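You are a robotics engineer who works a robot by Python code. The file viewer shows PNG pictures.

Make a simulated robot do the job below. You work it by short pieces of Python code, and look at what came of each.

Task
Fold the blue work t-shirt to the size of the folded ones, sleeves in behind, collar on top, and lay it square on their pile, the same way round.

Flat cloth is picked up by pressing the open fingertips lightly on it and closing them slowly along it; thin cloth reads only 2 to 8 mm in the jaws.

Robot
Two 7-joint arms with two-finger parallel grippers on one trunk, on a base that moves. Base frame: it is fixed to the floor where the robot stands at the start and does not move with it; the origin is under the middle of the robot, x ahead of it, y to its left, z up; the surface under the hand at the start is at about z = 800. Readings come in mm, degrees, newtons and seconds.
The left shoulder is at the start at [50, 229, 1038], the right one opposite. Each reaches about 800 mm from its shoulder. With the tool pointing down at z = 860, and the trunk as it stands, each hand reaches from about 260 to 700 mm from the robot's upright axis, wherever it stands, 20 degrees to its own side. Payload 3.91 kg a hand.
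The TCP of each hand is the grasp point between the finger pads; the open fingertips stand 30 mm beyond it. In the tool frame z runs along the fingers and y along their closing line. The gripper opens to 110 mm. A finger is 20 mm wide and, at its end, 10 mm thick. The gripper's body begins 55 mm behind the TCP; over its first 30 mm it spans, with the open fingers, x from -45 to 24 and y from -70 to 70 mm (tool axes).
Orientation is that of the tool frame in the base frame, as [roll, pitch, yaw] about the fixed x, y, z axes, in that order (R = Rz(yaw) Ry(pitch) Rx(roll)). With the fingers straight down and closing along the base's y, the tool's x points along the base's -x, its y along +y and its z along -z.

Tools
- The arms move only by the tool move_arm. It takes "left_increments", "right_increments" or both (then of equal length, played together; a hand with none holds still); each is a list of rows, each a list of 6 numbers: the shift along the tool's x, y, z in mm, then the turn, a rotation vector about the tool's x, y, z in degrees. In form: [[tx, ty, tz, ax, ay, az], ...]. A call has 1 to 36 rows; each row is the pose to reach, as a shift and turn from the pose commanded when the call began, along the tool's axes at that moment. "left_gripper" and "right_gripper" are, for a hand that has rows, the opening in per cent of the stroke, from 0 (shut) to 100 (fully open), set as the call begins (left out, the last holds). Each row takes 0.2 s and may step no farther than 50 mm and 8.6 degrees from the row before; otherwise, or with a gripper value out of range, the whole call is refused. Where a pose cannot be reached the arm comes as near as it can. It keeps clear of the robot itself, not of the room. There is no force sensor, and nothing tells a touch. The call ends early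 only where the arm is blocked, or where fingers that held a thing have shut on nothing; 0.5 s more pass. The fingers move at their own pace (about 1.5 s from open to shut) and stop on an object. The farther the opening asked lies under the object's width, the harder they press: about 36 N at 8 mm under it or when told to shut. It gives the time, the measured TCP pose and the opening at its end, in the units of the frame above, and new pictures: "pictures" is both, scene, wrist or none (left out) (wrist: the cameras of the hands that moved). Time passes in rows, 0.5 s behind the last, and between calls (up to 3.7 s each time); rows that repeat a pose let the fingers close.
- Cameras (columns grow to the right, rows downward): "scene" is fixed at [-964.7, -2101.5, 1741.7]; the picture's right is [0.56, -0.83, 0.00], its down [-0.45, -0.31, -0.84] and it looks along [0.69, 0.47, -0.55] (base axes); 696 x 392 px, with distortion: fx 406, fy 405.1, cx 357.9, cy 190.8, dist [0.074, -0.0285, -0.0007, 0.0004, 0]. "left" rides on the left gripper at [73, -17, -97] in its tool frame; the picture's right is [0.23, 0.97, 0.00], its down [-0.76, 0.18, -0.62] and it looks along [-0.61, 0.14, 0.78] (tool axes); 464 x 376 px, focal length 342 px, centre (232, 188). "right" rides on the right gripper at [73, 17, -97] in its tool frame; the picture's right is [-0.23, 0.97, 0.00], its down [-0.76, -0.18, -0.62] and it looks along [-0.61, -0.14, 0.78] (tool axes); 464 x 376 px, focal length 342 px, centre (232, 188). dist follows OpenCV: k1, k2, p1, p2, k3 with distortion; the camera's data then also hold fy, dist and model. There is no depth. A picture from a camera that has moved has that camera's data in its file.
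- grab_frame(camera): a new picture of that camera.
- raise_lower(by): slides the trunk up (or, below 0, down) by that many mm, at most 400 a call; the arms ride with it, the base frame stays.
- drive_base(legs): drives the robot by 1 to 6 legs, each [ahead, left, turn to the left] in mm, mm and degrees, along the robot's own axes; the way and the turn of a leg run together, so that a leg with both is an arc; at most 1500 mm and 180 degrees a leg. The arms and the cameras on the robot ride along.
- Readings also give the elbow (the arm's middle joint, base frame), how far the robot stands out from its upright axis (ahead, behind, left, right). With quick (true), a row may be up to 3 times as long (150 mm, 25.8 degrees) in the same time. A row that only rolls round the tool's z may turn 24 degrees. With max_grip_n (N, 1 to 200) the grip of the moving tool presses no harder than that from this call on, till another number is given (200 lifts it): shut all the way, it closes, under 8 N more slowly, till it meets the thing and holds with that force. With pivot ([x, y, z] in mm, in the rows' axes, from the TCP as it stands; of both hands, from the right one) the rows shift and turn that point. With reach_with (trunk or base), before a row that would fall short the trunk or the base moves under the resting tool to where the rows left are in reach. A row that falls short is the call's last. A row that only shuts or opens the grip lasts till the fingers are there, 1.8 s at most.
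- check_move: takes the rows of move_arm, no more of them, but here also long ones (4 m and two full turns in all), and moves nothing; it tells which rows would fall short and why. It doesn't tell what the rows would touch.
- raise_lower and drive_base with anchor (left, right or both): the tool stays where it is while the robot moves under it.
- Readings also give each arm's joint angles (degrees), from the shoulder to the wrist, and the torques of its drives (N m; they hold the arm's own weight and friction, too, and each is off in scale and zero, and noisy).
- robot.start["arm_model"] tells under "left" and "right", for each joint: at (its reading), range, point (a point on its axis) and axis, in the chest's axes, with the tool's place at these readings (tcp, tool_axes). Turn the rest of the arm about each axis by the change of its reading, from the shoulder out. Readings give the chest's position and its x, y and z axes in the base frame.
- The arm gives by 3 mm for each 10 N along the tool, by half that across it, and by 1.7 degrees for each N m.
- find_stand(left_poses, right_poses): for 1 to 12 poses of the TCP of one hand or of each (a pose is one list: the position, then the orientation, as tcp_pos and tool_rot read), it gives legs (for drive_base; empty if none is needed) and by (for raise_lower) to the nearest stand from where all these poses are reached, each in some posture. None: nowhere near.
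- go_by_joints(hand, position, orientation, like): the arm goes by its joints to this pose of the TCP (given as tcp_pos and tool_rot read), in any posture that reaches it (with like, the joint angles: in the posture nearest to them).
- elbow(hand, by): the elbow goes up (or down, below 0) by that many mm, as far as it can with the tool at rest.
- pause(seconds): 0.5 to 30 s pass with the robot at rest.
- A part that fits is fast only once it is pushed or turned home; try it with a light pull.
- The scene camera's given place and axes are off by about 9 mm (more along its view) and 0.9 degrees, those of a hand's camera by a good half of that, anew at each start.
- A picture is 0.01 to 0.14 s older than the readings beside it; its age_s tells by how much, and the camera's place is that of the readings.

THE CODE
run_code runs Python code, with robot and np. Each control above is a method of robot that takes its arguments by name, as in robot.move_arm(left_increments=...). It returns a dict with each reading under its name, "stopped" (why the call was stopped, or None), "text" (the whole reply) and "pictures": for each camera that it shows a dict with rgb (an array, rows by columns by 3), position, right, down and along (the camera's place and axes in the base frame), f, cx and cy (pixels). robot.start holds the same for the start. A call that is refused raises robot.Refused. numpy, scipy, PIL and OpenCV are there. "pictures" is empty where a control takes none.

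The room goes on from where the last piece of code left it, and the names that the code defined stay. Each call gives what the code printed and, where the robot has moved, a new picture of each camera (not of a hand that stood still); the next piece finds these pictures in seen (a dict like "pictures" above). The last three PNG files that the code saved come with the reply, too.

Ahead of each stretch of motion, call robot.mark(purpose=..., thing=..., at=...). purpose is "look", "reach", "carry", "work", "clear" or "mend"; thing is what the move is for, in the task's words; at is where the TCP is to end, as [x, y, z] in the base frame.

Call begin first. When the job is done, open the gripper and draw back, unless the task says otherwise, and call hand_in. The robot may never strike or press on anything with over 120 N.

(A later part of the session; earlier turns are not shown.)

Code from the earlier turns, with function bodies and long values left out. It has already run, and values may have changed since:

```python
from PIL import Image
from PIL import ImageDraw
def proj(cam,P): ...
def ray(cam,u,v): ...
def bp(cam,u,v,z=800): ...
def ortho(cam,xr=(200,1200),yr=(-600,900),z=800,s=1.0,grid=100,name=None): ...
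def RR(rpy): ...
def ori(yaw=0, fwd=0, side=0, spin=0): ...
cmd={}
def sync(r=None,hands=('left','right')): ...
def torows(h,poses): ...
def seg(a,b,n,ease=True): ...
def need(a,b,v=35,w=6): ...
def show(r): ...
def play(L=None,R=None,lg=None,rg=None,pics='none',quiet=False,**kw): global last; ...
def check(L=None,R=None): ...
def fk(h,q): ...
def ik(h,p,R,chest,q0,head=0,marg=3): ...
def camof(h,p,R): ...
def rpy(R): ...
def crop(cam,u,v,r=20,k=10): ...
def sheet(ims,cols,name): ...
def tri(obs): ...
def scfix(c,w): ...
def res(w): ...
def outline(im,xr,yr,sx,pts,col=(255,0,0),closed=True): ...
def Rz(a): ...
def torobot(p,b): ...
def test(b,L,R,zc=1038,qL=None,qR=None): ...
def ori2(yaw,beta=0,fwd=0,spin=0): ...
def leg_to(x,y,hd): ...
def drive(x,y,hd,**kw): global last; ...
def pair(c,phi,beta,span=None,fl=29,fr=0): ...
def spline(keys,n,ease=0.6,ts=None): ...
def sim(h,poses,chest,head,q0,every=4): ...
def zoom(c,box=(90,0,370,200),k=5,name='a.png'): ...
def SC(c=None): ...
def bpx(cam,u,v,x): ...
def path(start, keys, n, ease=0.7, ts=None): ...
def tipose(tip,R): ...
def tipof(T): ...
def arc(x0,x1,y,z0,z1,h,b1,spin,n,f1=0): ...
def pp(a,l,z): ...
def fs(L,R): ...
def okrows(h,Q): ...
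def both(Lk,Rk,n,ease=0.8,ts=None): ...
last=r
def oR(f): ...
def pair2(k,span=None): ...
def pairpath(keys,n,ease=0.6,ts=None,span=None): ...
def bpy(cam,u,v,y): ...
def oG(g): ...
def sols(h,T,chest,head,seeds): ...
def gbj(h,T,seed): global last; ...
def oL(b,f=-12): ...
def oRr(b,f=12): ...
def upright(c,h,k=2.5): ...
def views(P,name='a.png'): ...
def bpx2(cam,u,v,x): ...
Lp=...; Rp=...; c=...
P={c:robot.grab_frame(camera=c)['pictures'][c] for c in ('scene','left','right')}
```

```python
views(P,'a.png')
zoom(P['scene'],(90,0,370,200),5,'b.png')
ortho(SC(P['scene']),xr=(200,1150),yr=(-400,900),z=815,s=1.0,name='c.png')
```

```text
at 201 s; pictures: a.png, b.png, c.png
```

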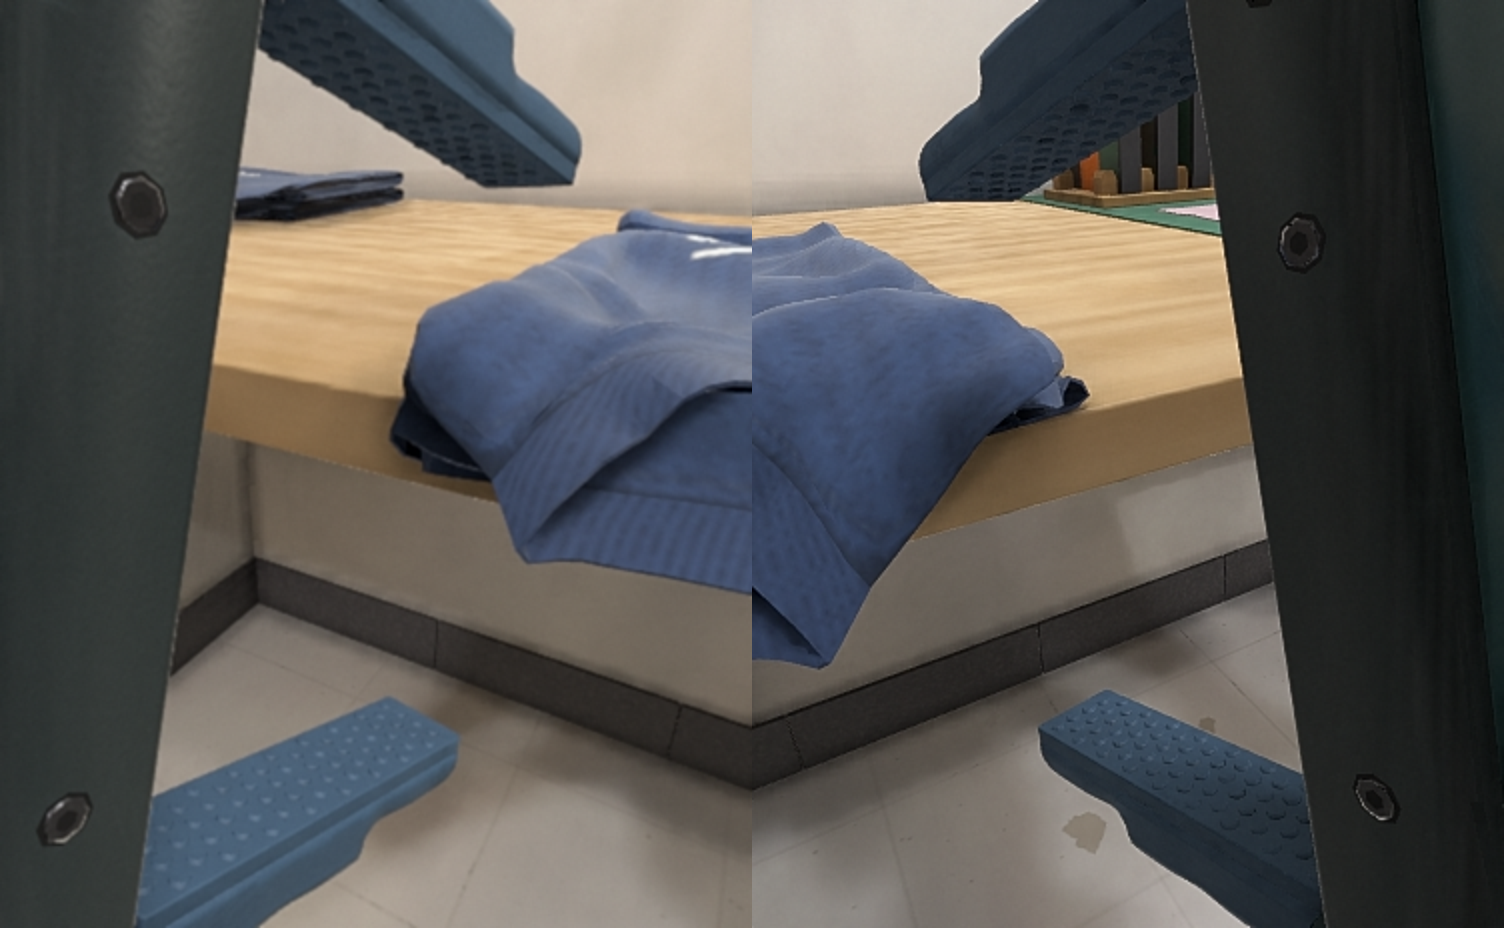

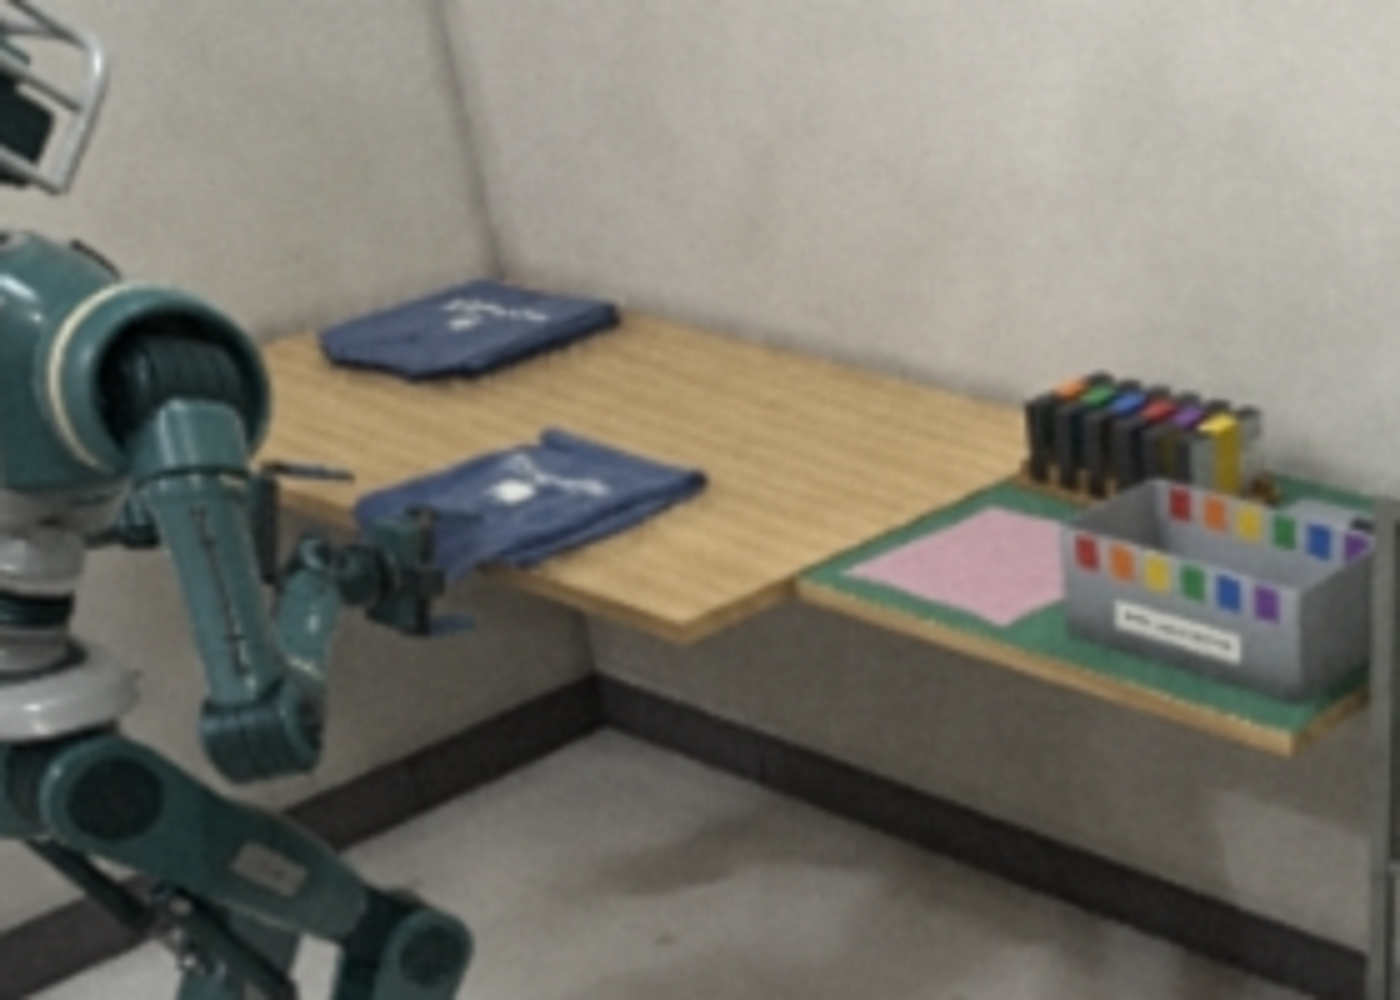

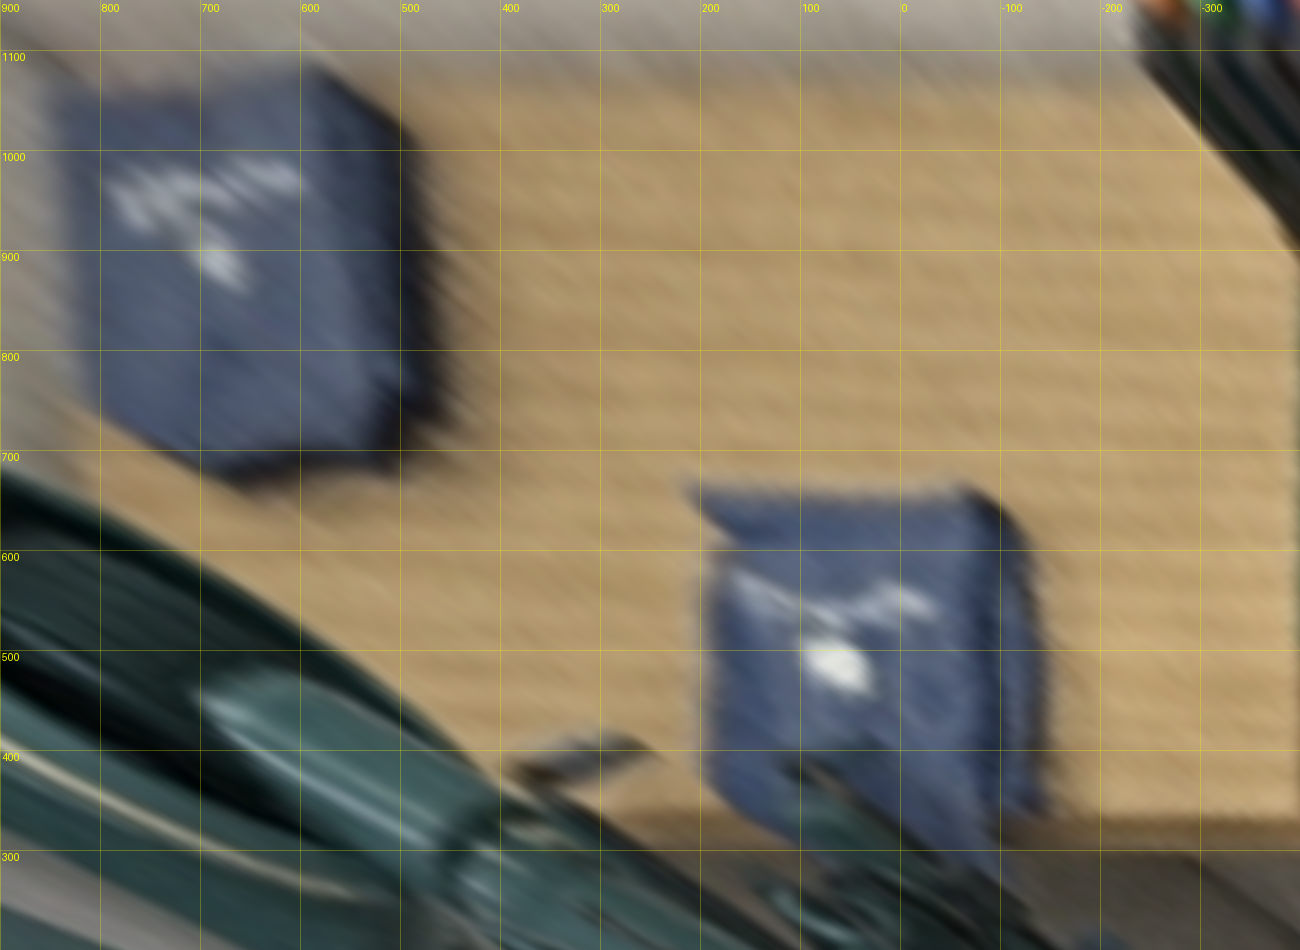

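```python
def padtips(T,w=110):
    p,R=T; t=p+R.apply([0,0,30]); a=t+R.apply([0,w/2,0]); b=t-R.apply([0,w/2,0])
    return (a,b) if a[2]>b[2] else (b,a)
L1=tipose((357,138,808),oL(80)); R1=tipose((394,-81,790),oRr(73))
print(padtips(L1),padtips(R1))
Lp,Rp=both([L1],[R1],6)
check(Lp,Rp)
R2=tipose((394,-81,764),oRr(73)); R3=tipose((360,-81,764),oRr(73))
print(padtips(R2),padtips(R3))
check(None,Rp+seg(R1,R2,3)+seg(R2,R3,5)+seg(R3,tipose((357,-78,808),oRr(80)),4))
# overlay
def mark_pts(P,pts):
    Q={}
    for h in ('left','right'):
        c=dict(P[h]); im=Image.fromarray(c['rgb'].copy()); d=ImageDraw.Draw(im)
        for p in pts[h]:
            u,v=proj(c,np.array(p,float)); d.ellipse([u-2,v-2,u+2,v+2],fill=(255,0,0))
        c['rgb']=np.array(im); Q[h]=c
    return Q
views(mark_pts(P,{'left':[(357,138,815),(363,138,800),(363,200,800),(363,250,800)],'right':[(411,-81,825),(363,-81,800),(363,-130,800),(363,-160,800)]}),'a.png')
```

```text
(array([366.55064977, 138.        , 862.16442642]), array([347.44935023, 138.        , 753.83557358])) (array([410.08044376, -81.        , 842.59676158]), array([377.91955624, -81.        , 737.40323842]))
every row is in reach
(array([410.08044376, -81.        , 816.59676158]), array([377.91955624, -81.        , 711.40323842])) (array([376.08044376, -81.        , 816.59676158]), array([343.91955624, -81.        , 711.40323842]))
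every row is in reach
at 201 s; pictures: scene, a.png
```

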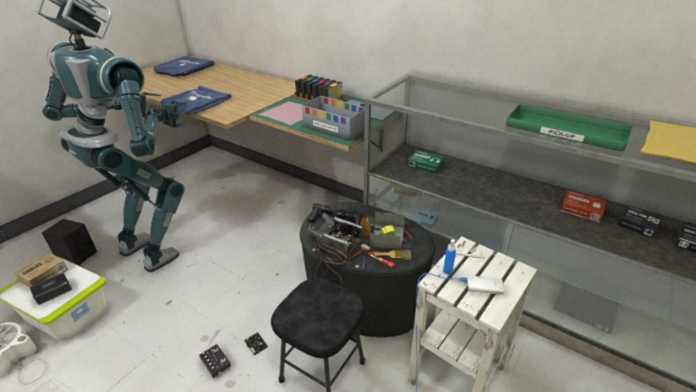

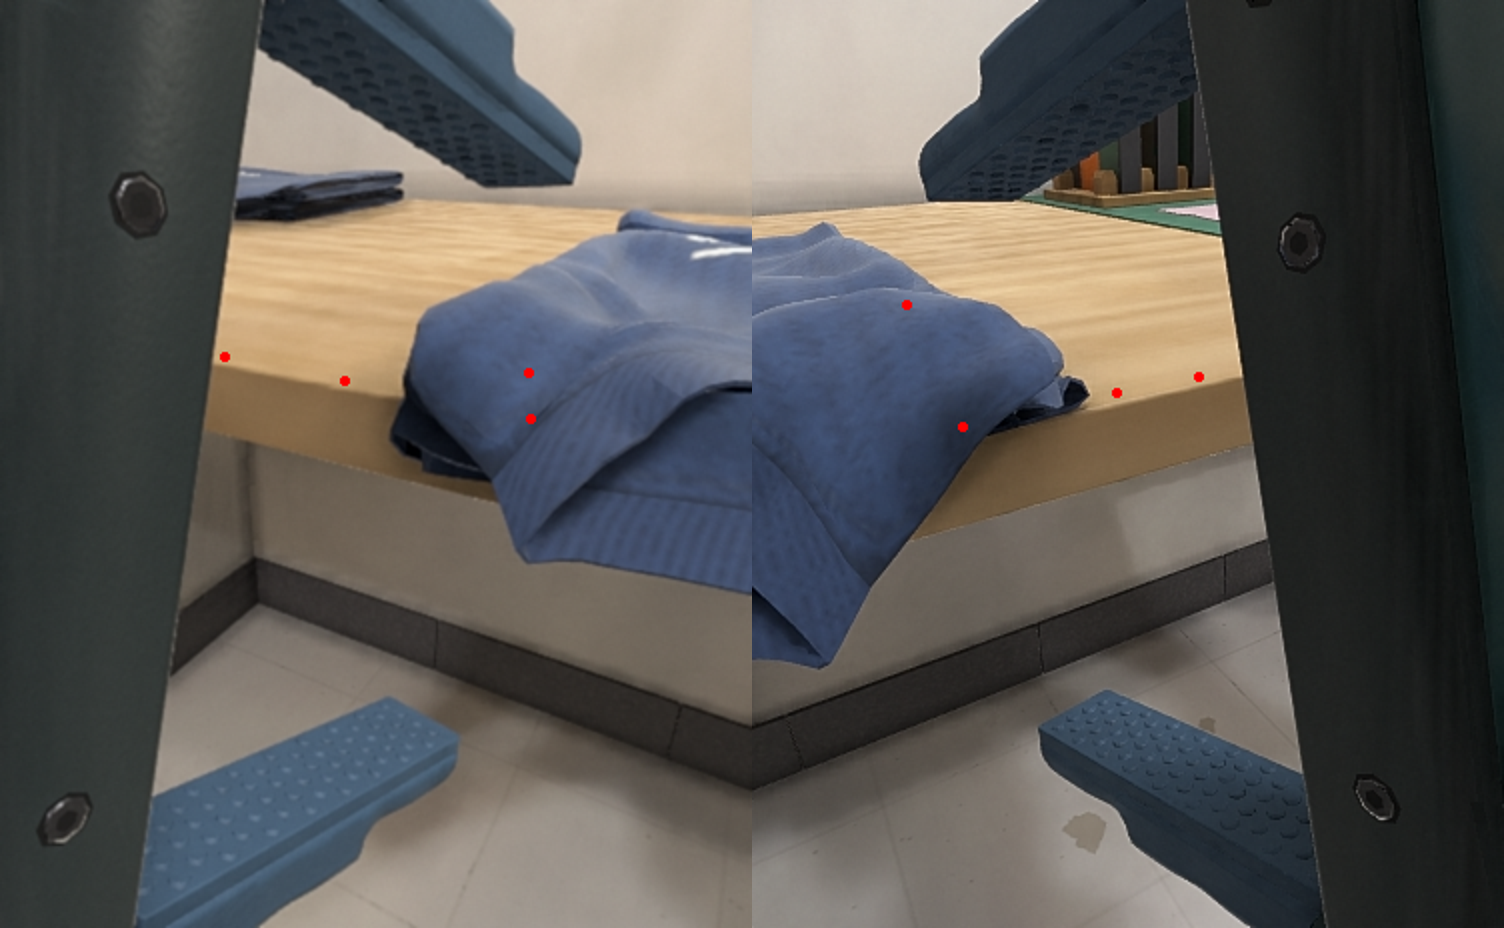

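```python
L1=tipose((355,139,808),oL(80)); R1=tipose((392,-81,792),oRr(73))
robot.mark(purpose='reach',thing='blue work t-shirt (collar end, all layers)',at=[float(v) for v in L1[0]])
Lp,Rp=both([L1],[R1],6)
r=play(Lp,Rp,pics='wrist')
views(r['pictures'],'a.png')
```

```text
left [326.6, 145.2, 813.2] [-100.1, -1.8, -101.7] w 109.9 j [-22.0, 20.1, -27.2, 123.4, -48.7, -25.7, 148.0] elb [-109.1, 347.0, 843.1]
right [363.9, -86.8, 800.6] [106.7, -3.8, 101.3] w 109.9 j [-7.6, 24.7, -36.8, 119.1, -36.8, -38.9, 148.2] elb [-36.0, -328.0, 835.9]
stopped None base [-64.0, 20.6, 0.0] chest [-64.4, 20.1, 1122.0] t 202.9
at 203 s; pictures: scene, right, left, a.png
```

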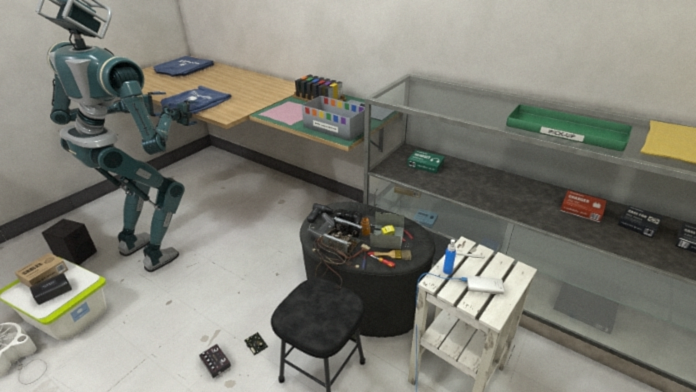

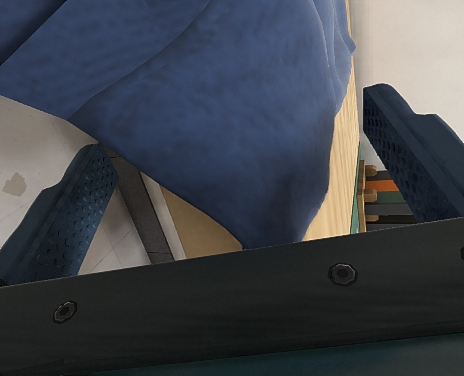

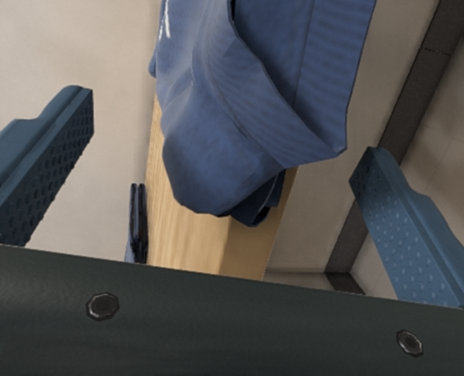

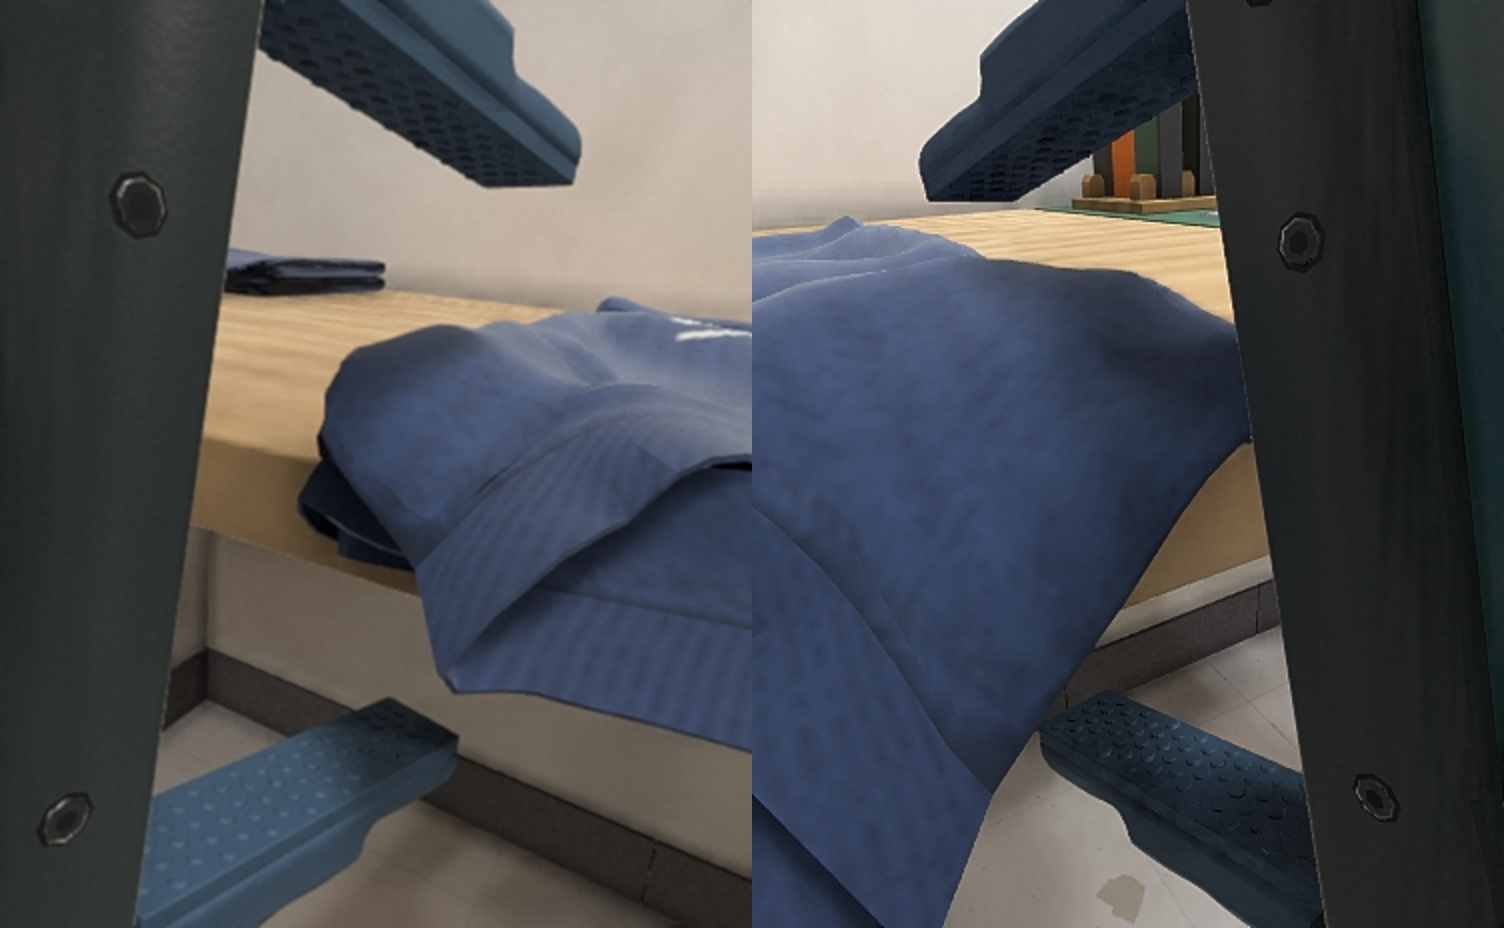

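```python
A=P['left']; B=r['pictures']['left']
def ul(x,y): return (y/2,376-x/2)
def ur(x,y): return (464-y/2,(x-752)/2)
for nm,a,b in (('hem corner',(390,435),(299,505)),('hem2',(424,470),(338,553)),('collar tip',(527,562),(453,693)),('collar seam',(495,480),(416,568))):
    print(nm,tri([(A,*ul(*a)),(B,*ul(*b))]))
A=P['right']; B=r['pictures']['right']
for nm,a,b in (('collar seam R',(872,585),(994,793)),):
    print(nm,tri([(A,*ur(*a)),(B,*ur(*b))]))
P2=r['pictures']
```

```text
hem corner (array([335.4, 168.7, 797.5]), [[1.1, 0.4], [-1.4, -0.6]])
hem2 (array([331.8, 156.3, 791.4]), [[1.3, 0.2], [-1.6, -0.4]])
collar tip (array([288.4, 114.9, 801.2]), [[1.3, -0.8], [-2.2, 1.1]])
collar seam (array([308.3, 129.2, 805.5]), [[1.6, 0.3], [-2.2, -0.6]])
collar seam R (array([321.5, -47. , 785.3]), [[0.6, 1.0], [-1.5, -1.8]])
at 203 s; pictures: none, as the robot has not moved
```

```python
L1b=tipose((356,140,808),oL(80))
r=play([L1b]*7,None,lg=0,max_grip_n=25,pics='wrist')
Pl=r['pictures']['left']
views({'left':Pl,'right':P2['right']},'a.png')
```

```text
left [327.6, 145.7, 813.7] [-100.1, -1.8, -101.7] w 47.0 j [-21.8, 20.2, -27.1, 123.3, -48.4, -25.7, 148.0] elb [-108.1, 347.1, 841.9]
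right [363.6, -86.8, 801.0] [106.7, -3.8, 101.3] w 109.9 j [-7.6, 24.8, -36.8, 119.2, -36.8, -38.9, 148.2] elb [-36.0, -328.0, 835.9]
stopped None base [-64.0, 20.6, 0.0] chest [-64.5, 20.0, 1122.0] t 204.8
at 205 s; pictures: scene, left, a.png
```

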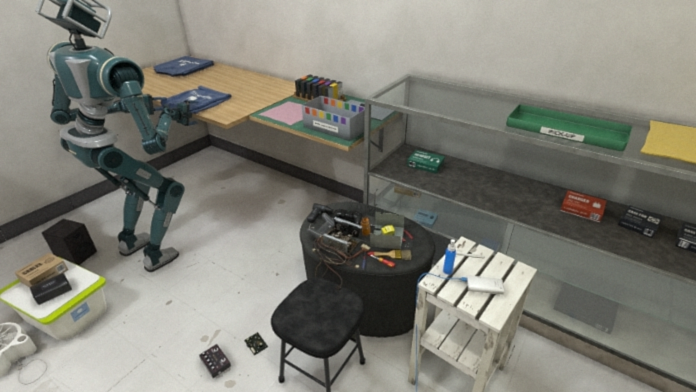

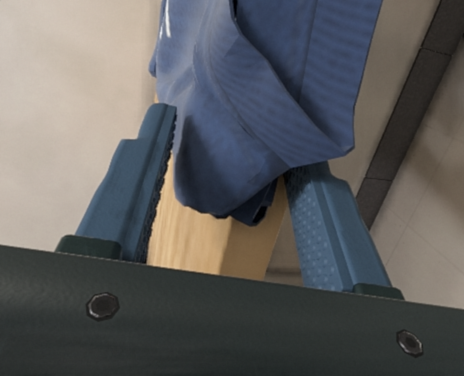

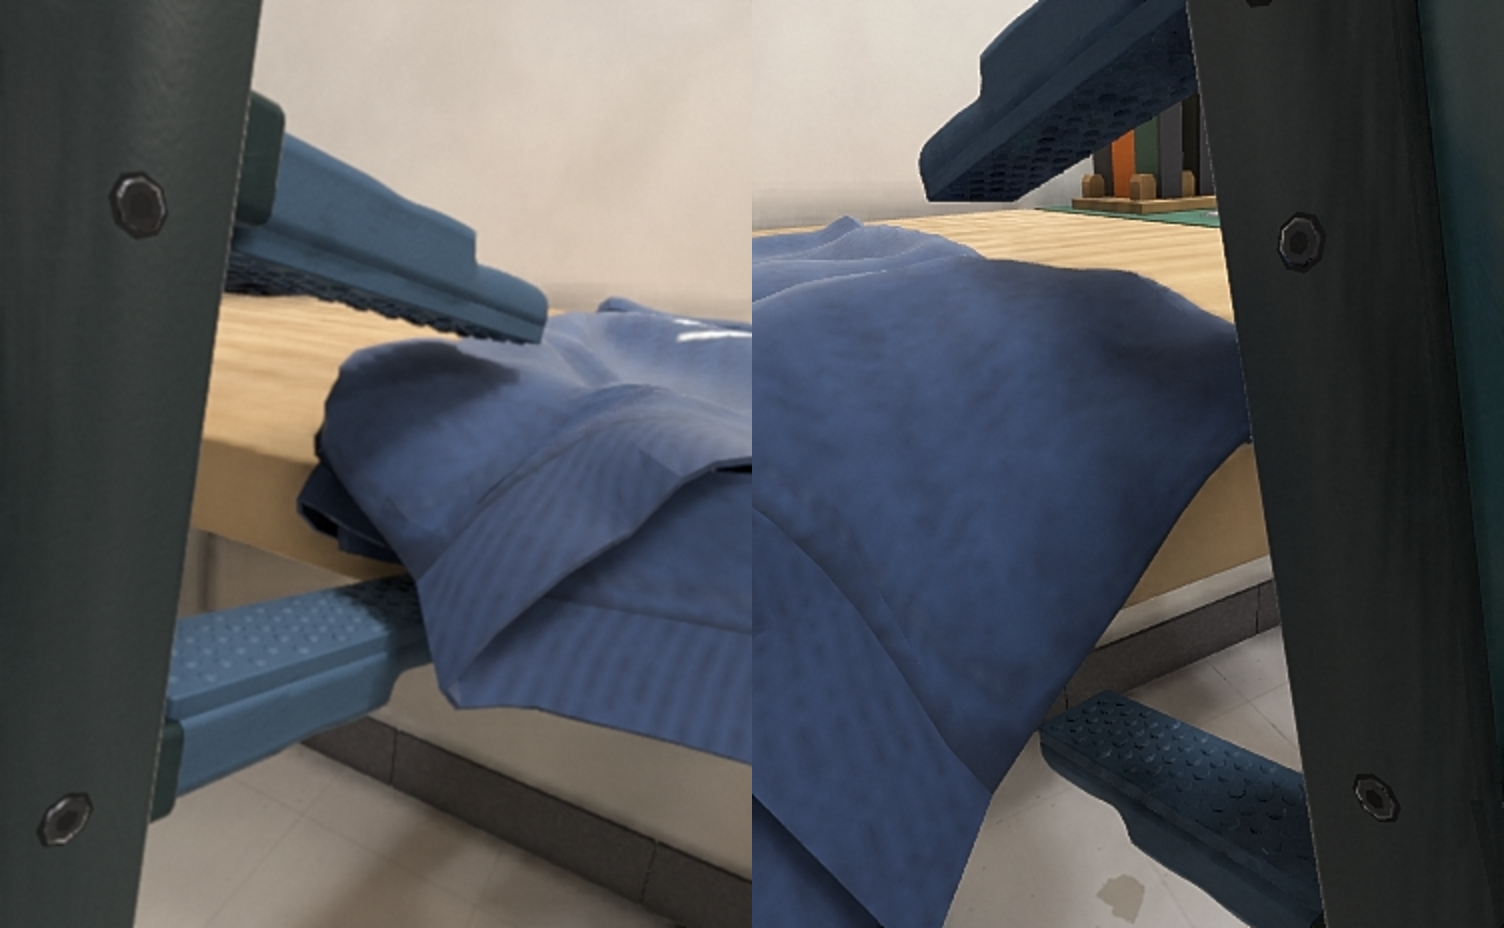

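```python
g=robot.grab_frame(camera='left'); print(g['text'][:900])
Pl=g['pictures']['left']
views({'left':Pl,'right':P2['right']},'a.png')
```

```text
taken
at 207 s; pictures: a.png
```

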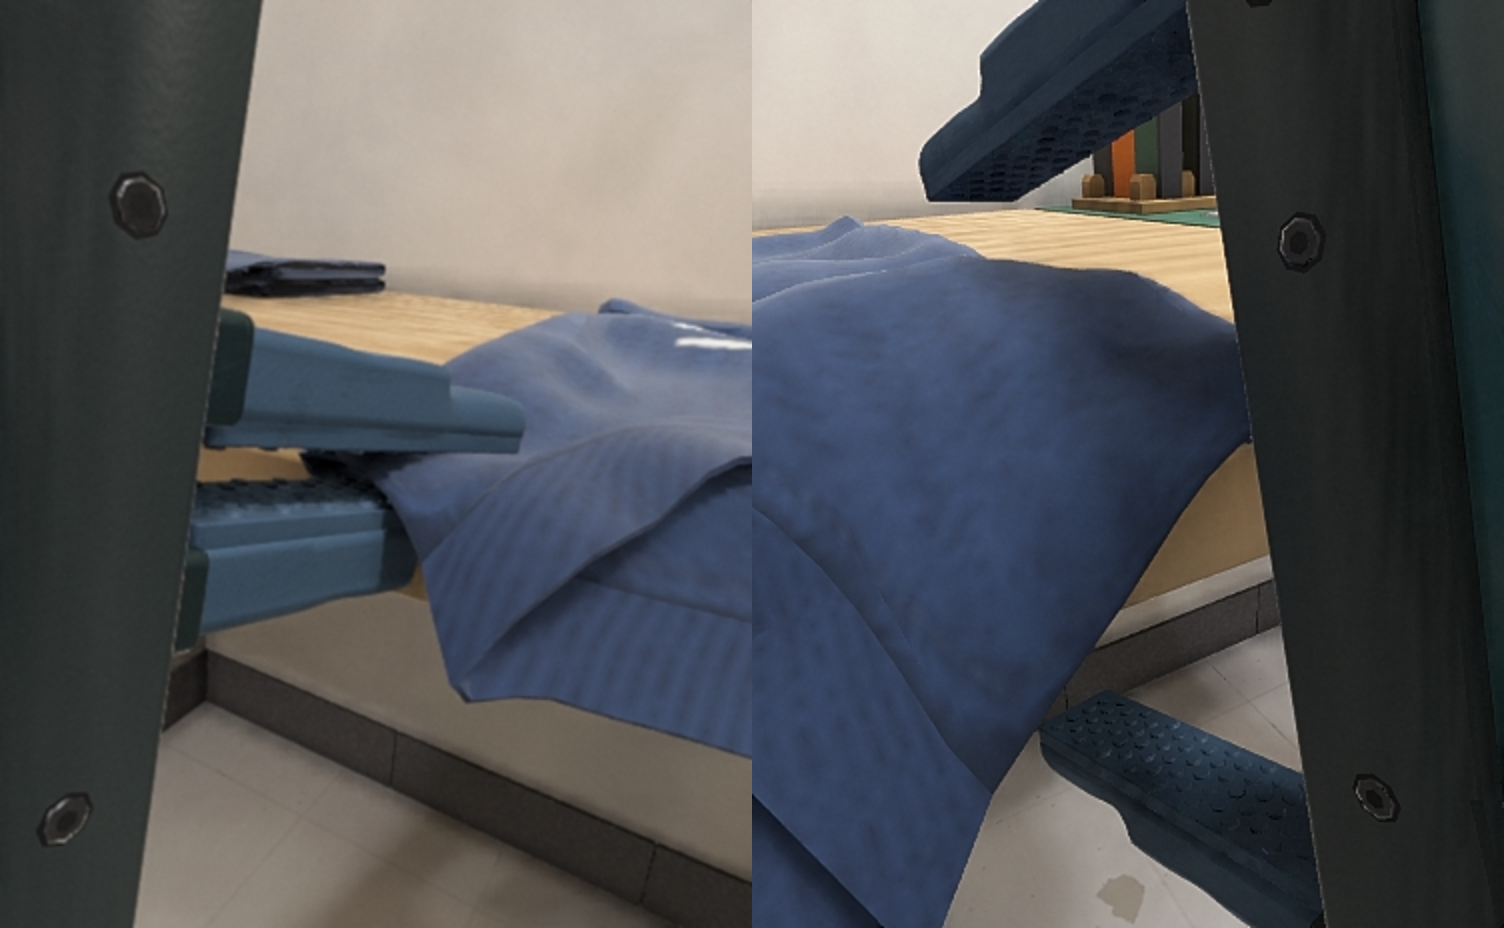

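```python
R2=tipose((392,-82,762),oRr(73)); print(padtips(R2))
robot.mark(purpose='work',thing='blue work t-shirt (draw right corner over the table edge)',at=[float(v) for v in tipose((358,-82,762),oRr(73))[0]])
r=play(None,seg(cmd['right'],R2,4),pics='wrist')
print('cmd',R2[0].round(1),rpy(R2[1]))
views({'left':Pl,'right':r['pictures']['right']},'a.png')
```

```text
(array([408.08044376, -82.        , 814.59676158]), array([375.91955624, -82.        , 709.40323842]))
left [327.0, 146.2, 813.6] [-100.0, -1.8, -101.7] w 7.4 j [-22.1, 20.1, -26.9, 123.4, -48.7, -25.4, 148.0] elb [-108.9, 346.8, 841.9]
right [363.0, -87.5, 771.4] [106.6, -3.8, 101.3] w 109.9 j [-11.2, 20.6, -33.2, 113.8, -40.7, -31.7, 148.4] elb [-54.1, -308.1, 829.9]
stopped None base [-64.0, 20.6, 0.0] chest [-64.6, 20.0, 1121.6] t 208.3
cmd [363.9 -88.2 770.6] [106.6, -3.5, 101.5]
at 208 s; pictures: scene, right, left, a.png
```

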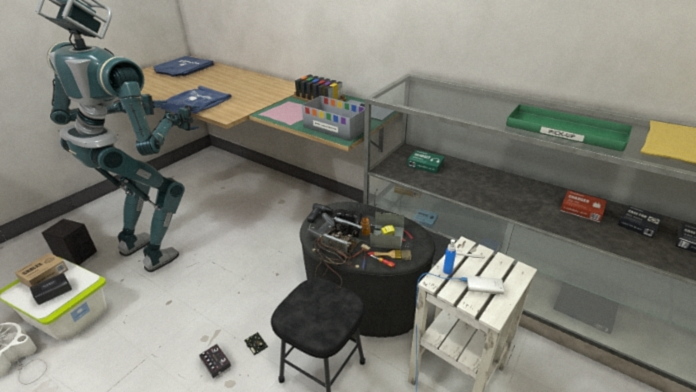

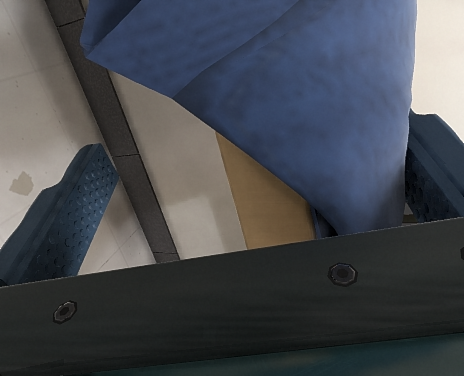

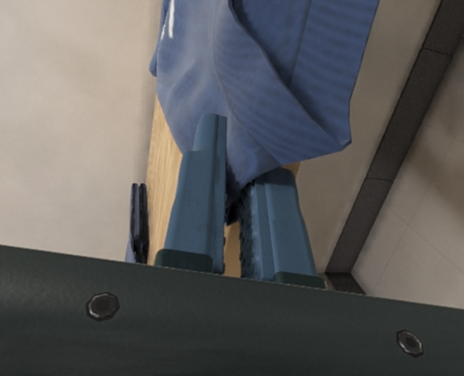

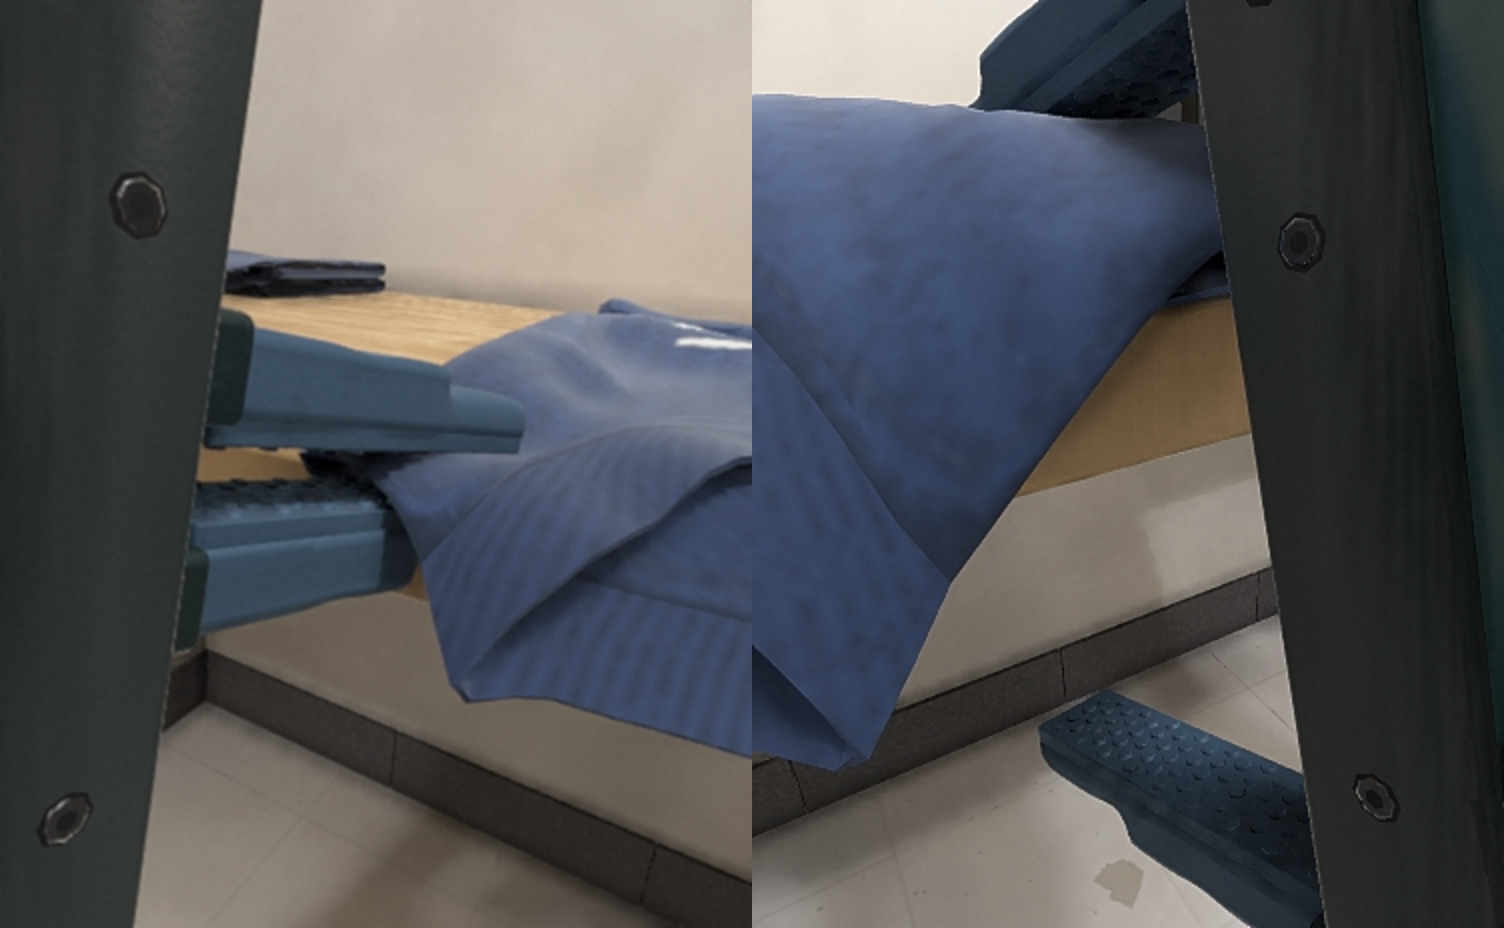

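```python
print(last['right_joint torques'])
R2b=tipose((391,-82,758),oRr(73)); R3=tipose((358,-82,758),oRr(73))
r=play(None,seg(cmd['right'],R2b,2)+seg(R2b,R3,6),pics='wrist')
print('cmd',R3[0].round(1),last['right_joint torques'])
Pl=robot.grab_frame(camera='left')['pictures']['left']
views({'left':Pl,'right':r['pictures']['right']},'a.png')
```

```text
[2.66, -0.14, 0.95, 7.27, -0.31, 0.5, -0.01]
left [326.9, 146.3, 813.7] [-100.0, -1.8, -101.7] w 7.4 j [-22.1, 20.1, -26.9, 123.4, -48.6, -25.5, 148.0] elb [-110.0, 347.0, 842.1]
right [329.9, -87.3, 767.8] [106.7, -3.8, 101.4] w 109.9 j [-18.3, 19.7, -31.6, 117.1, -45.8, -29.6, 149.3] elb [-90.0, -303.9, 835.9]
stopped None base [-64.0, 20.6, 0.0] chest [-64.6, 20.0, 1121.6] t 210.7
cmd [329.9 -88.2 766.6] [1.33, -0.31, 0.53, 6.49, -0.42, 0.63, 0.04]
at 211 s; pictures: scene, right, a.png
```

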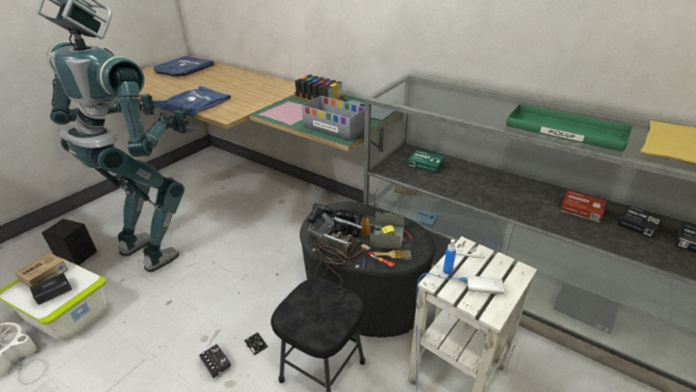

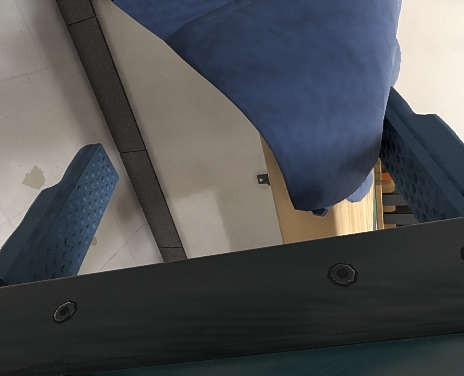

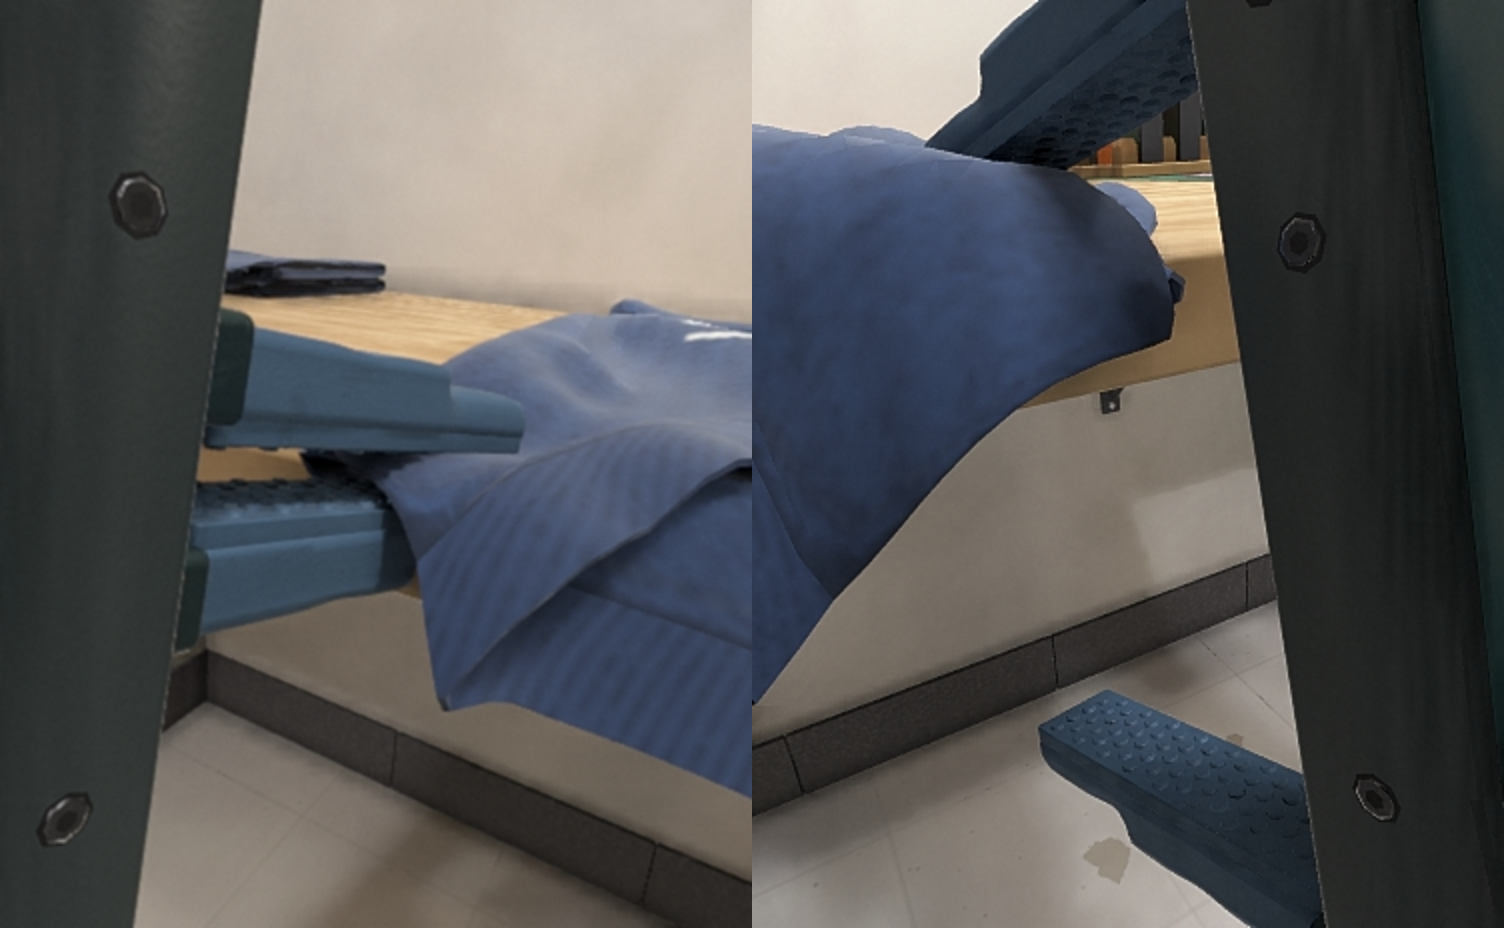

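```python
C=r['pictures']['right']; P3=C
print(C['position'])
for nm,a in (('hem',(1183,290)),('shoulder',(1170,338)),('seam',(832,598))):
    print(nm,[bpy(C,*ur(*a),y) for y in (-120,-110,-100,-90,-50)])
print('before hem corner',[bpy(P['right'],*ur(1087,398),y) for y in (-125,-117,-110)])
Image.fromarray(C['rgb'][150:250,250:400]).resize((1200,800),Image.BICUBIC).rotate(90,expand=True).save('b.png')
zoom(robot.grab_frame(camera='scene')['pictures']['scene'],(130,60,260,150),9,'c.png')
```

```text
[230.2 -36.3 816.3]
hem [array([ 358., -120.,  791.]), array([ 343., -110.,  794.]), array([ 327., -100.,  797.]), array([312., -90., 800.]), array([251., -50., 812.])]
shoulder [array([ 364., -120.,  779.]), array([ 348., -110.,  783.]), array([ 332., -100.,  788.]), array([316., -90., 792.]), array([252., -50., 810.])]
seam [array([ 9492.,  -120., -4632.]), array([ 8386.,  -110., -3981.]), array([ 7279.,  -100., -3330.]), array([ 6173.,   -90., -2679.]), array([1746.,  -50.,  -75.])]
before hem corner [array([ 375., -125.,  796.]), array([ 358., -117.,  803.]), array([ 343., -110.,  809.])]
at 211 s; pictures: b.png, c.png
```

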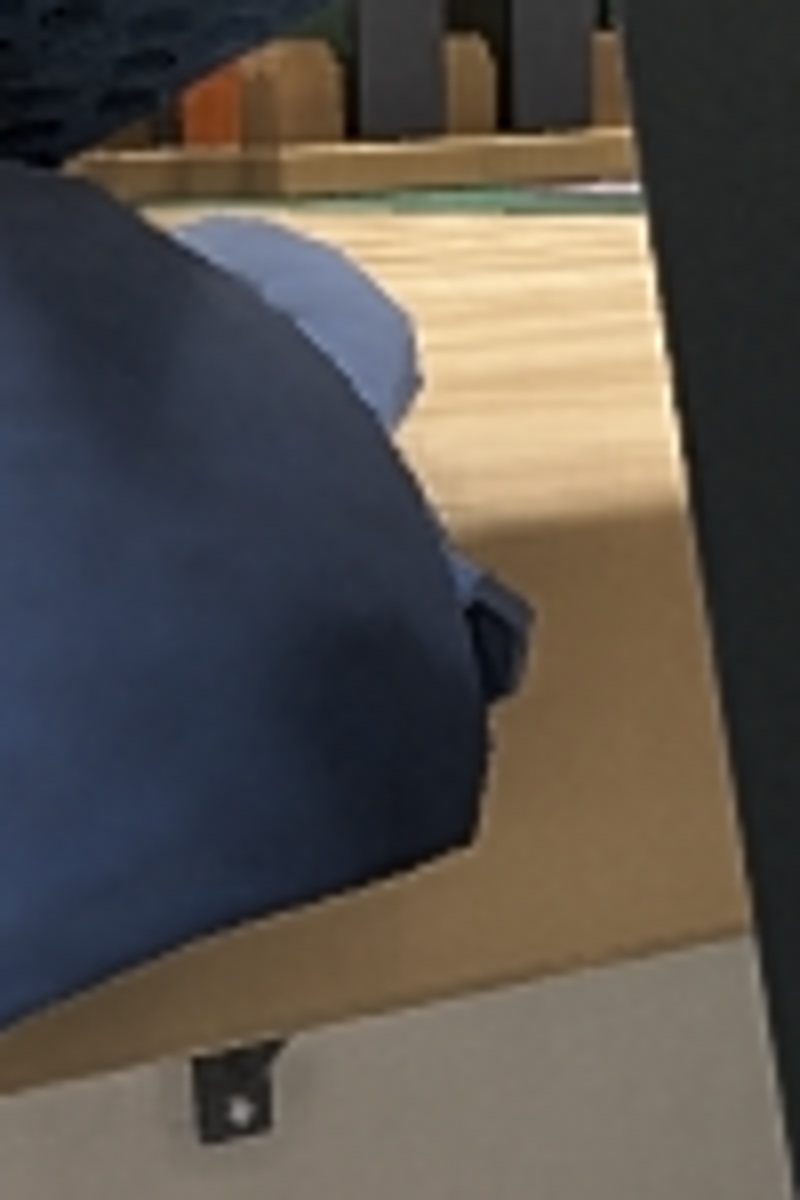

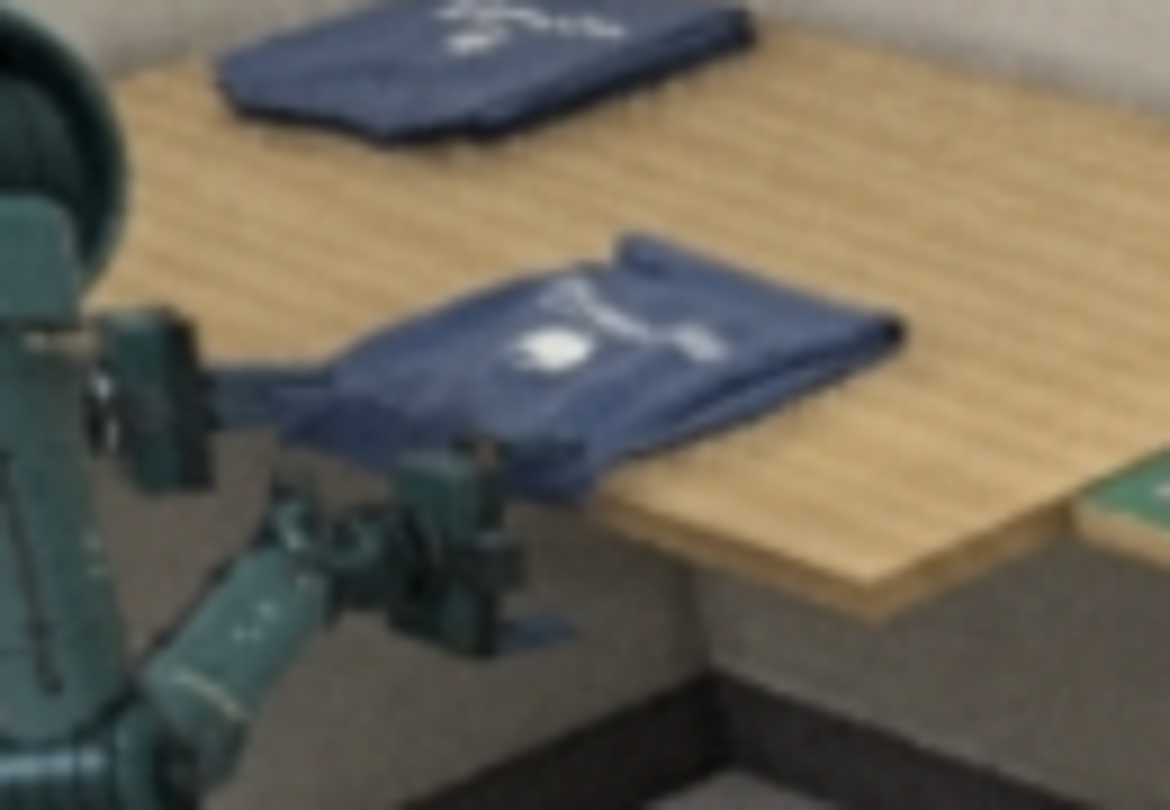

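```python
R4=tipose((356,-77,808),oRr(80))
robot.mark(purpose='reach',thing='blue work t-shirt (collar end, all layers)',at=[float(v) for v in R4[0]])
Rp=path(cmd['right'],[tipose((357,-81,780),oRr(75)),R4],5)
r=play(None,Rp,pics='wrist')
P4=r['pictures']['right']
views({'left':Pl,'right':P4},'a.png')
```

```text
left [326.9, 146.3, 813.7] [-100.0, -1.8, -101.7] w 7.4 j [-22.1, 20.0, -26.9, 123.3, -48.8, -25.3, 148.1] elb [-110.1, 346.1, 842.9]
right [326.4, -82.8, 813.7] [99.8, -2.3, 101.8] w 109.9 j [-20.3, 18.4, -30.9, 122.3, -52.6, -28.0, 150.1] elb [-101.3, -296.9, 837.1]
stopped None base [-64.0, 20.6, 0.0] chest [-64.6, 20.0, 1122.2] t 212.0
at 212 s; pictures: scene, right, a.png
```

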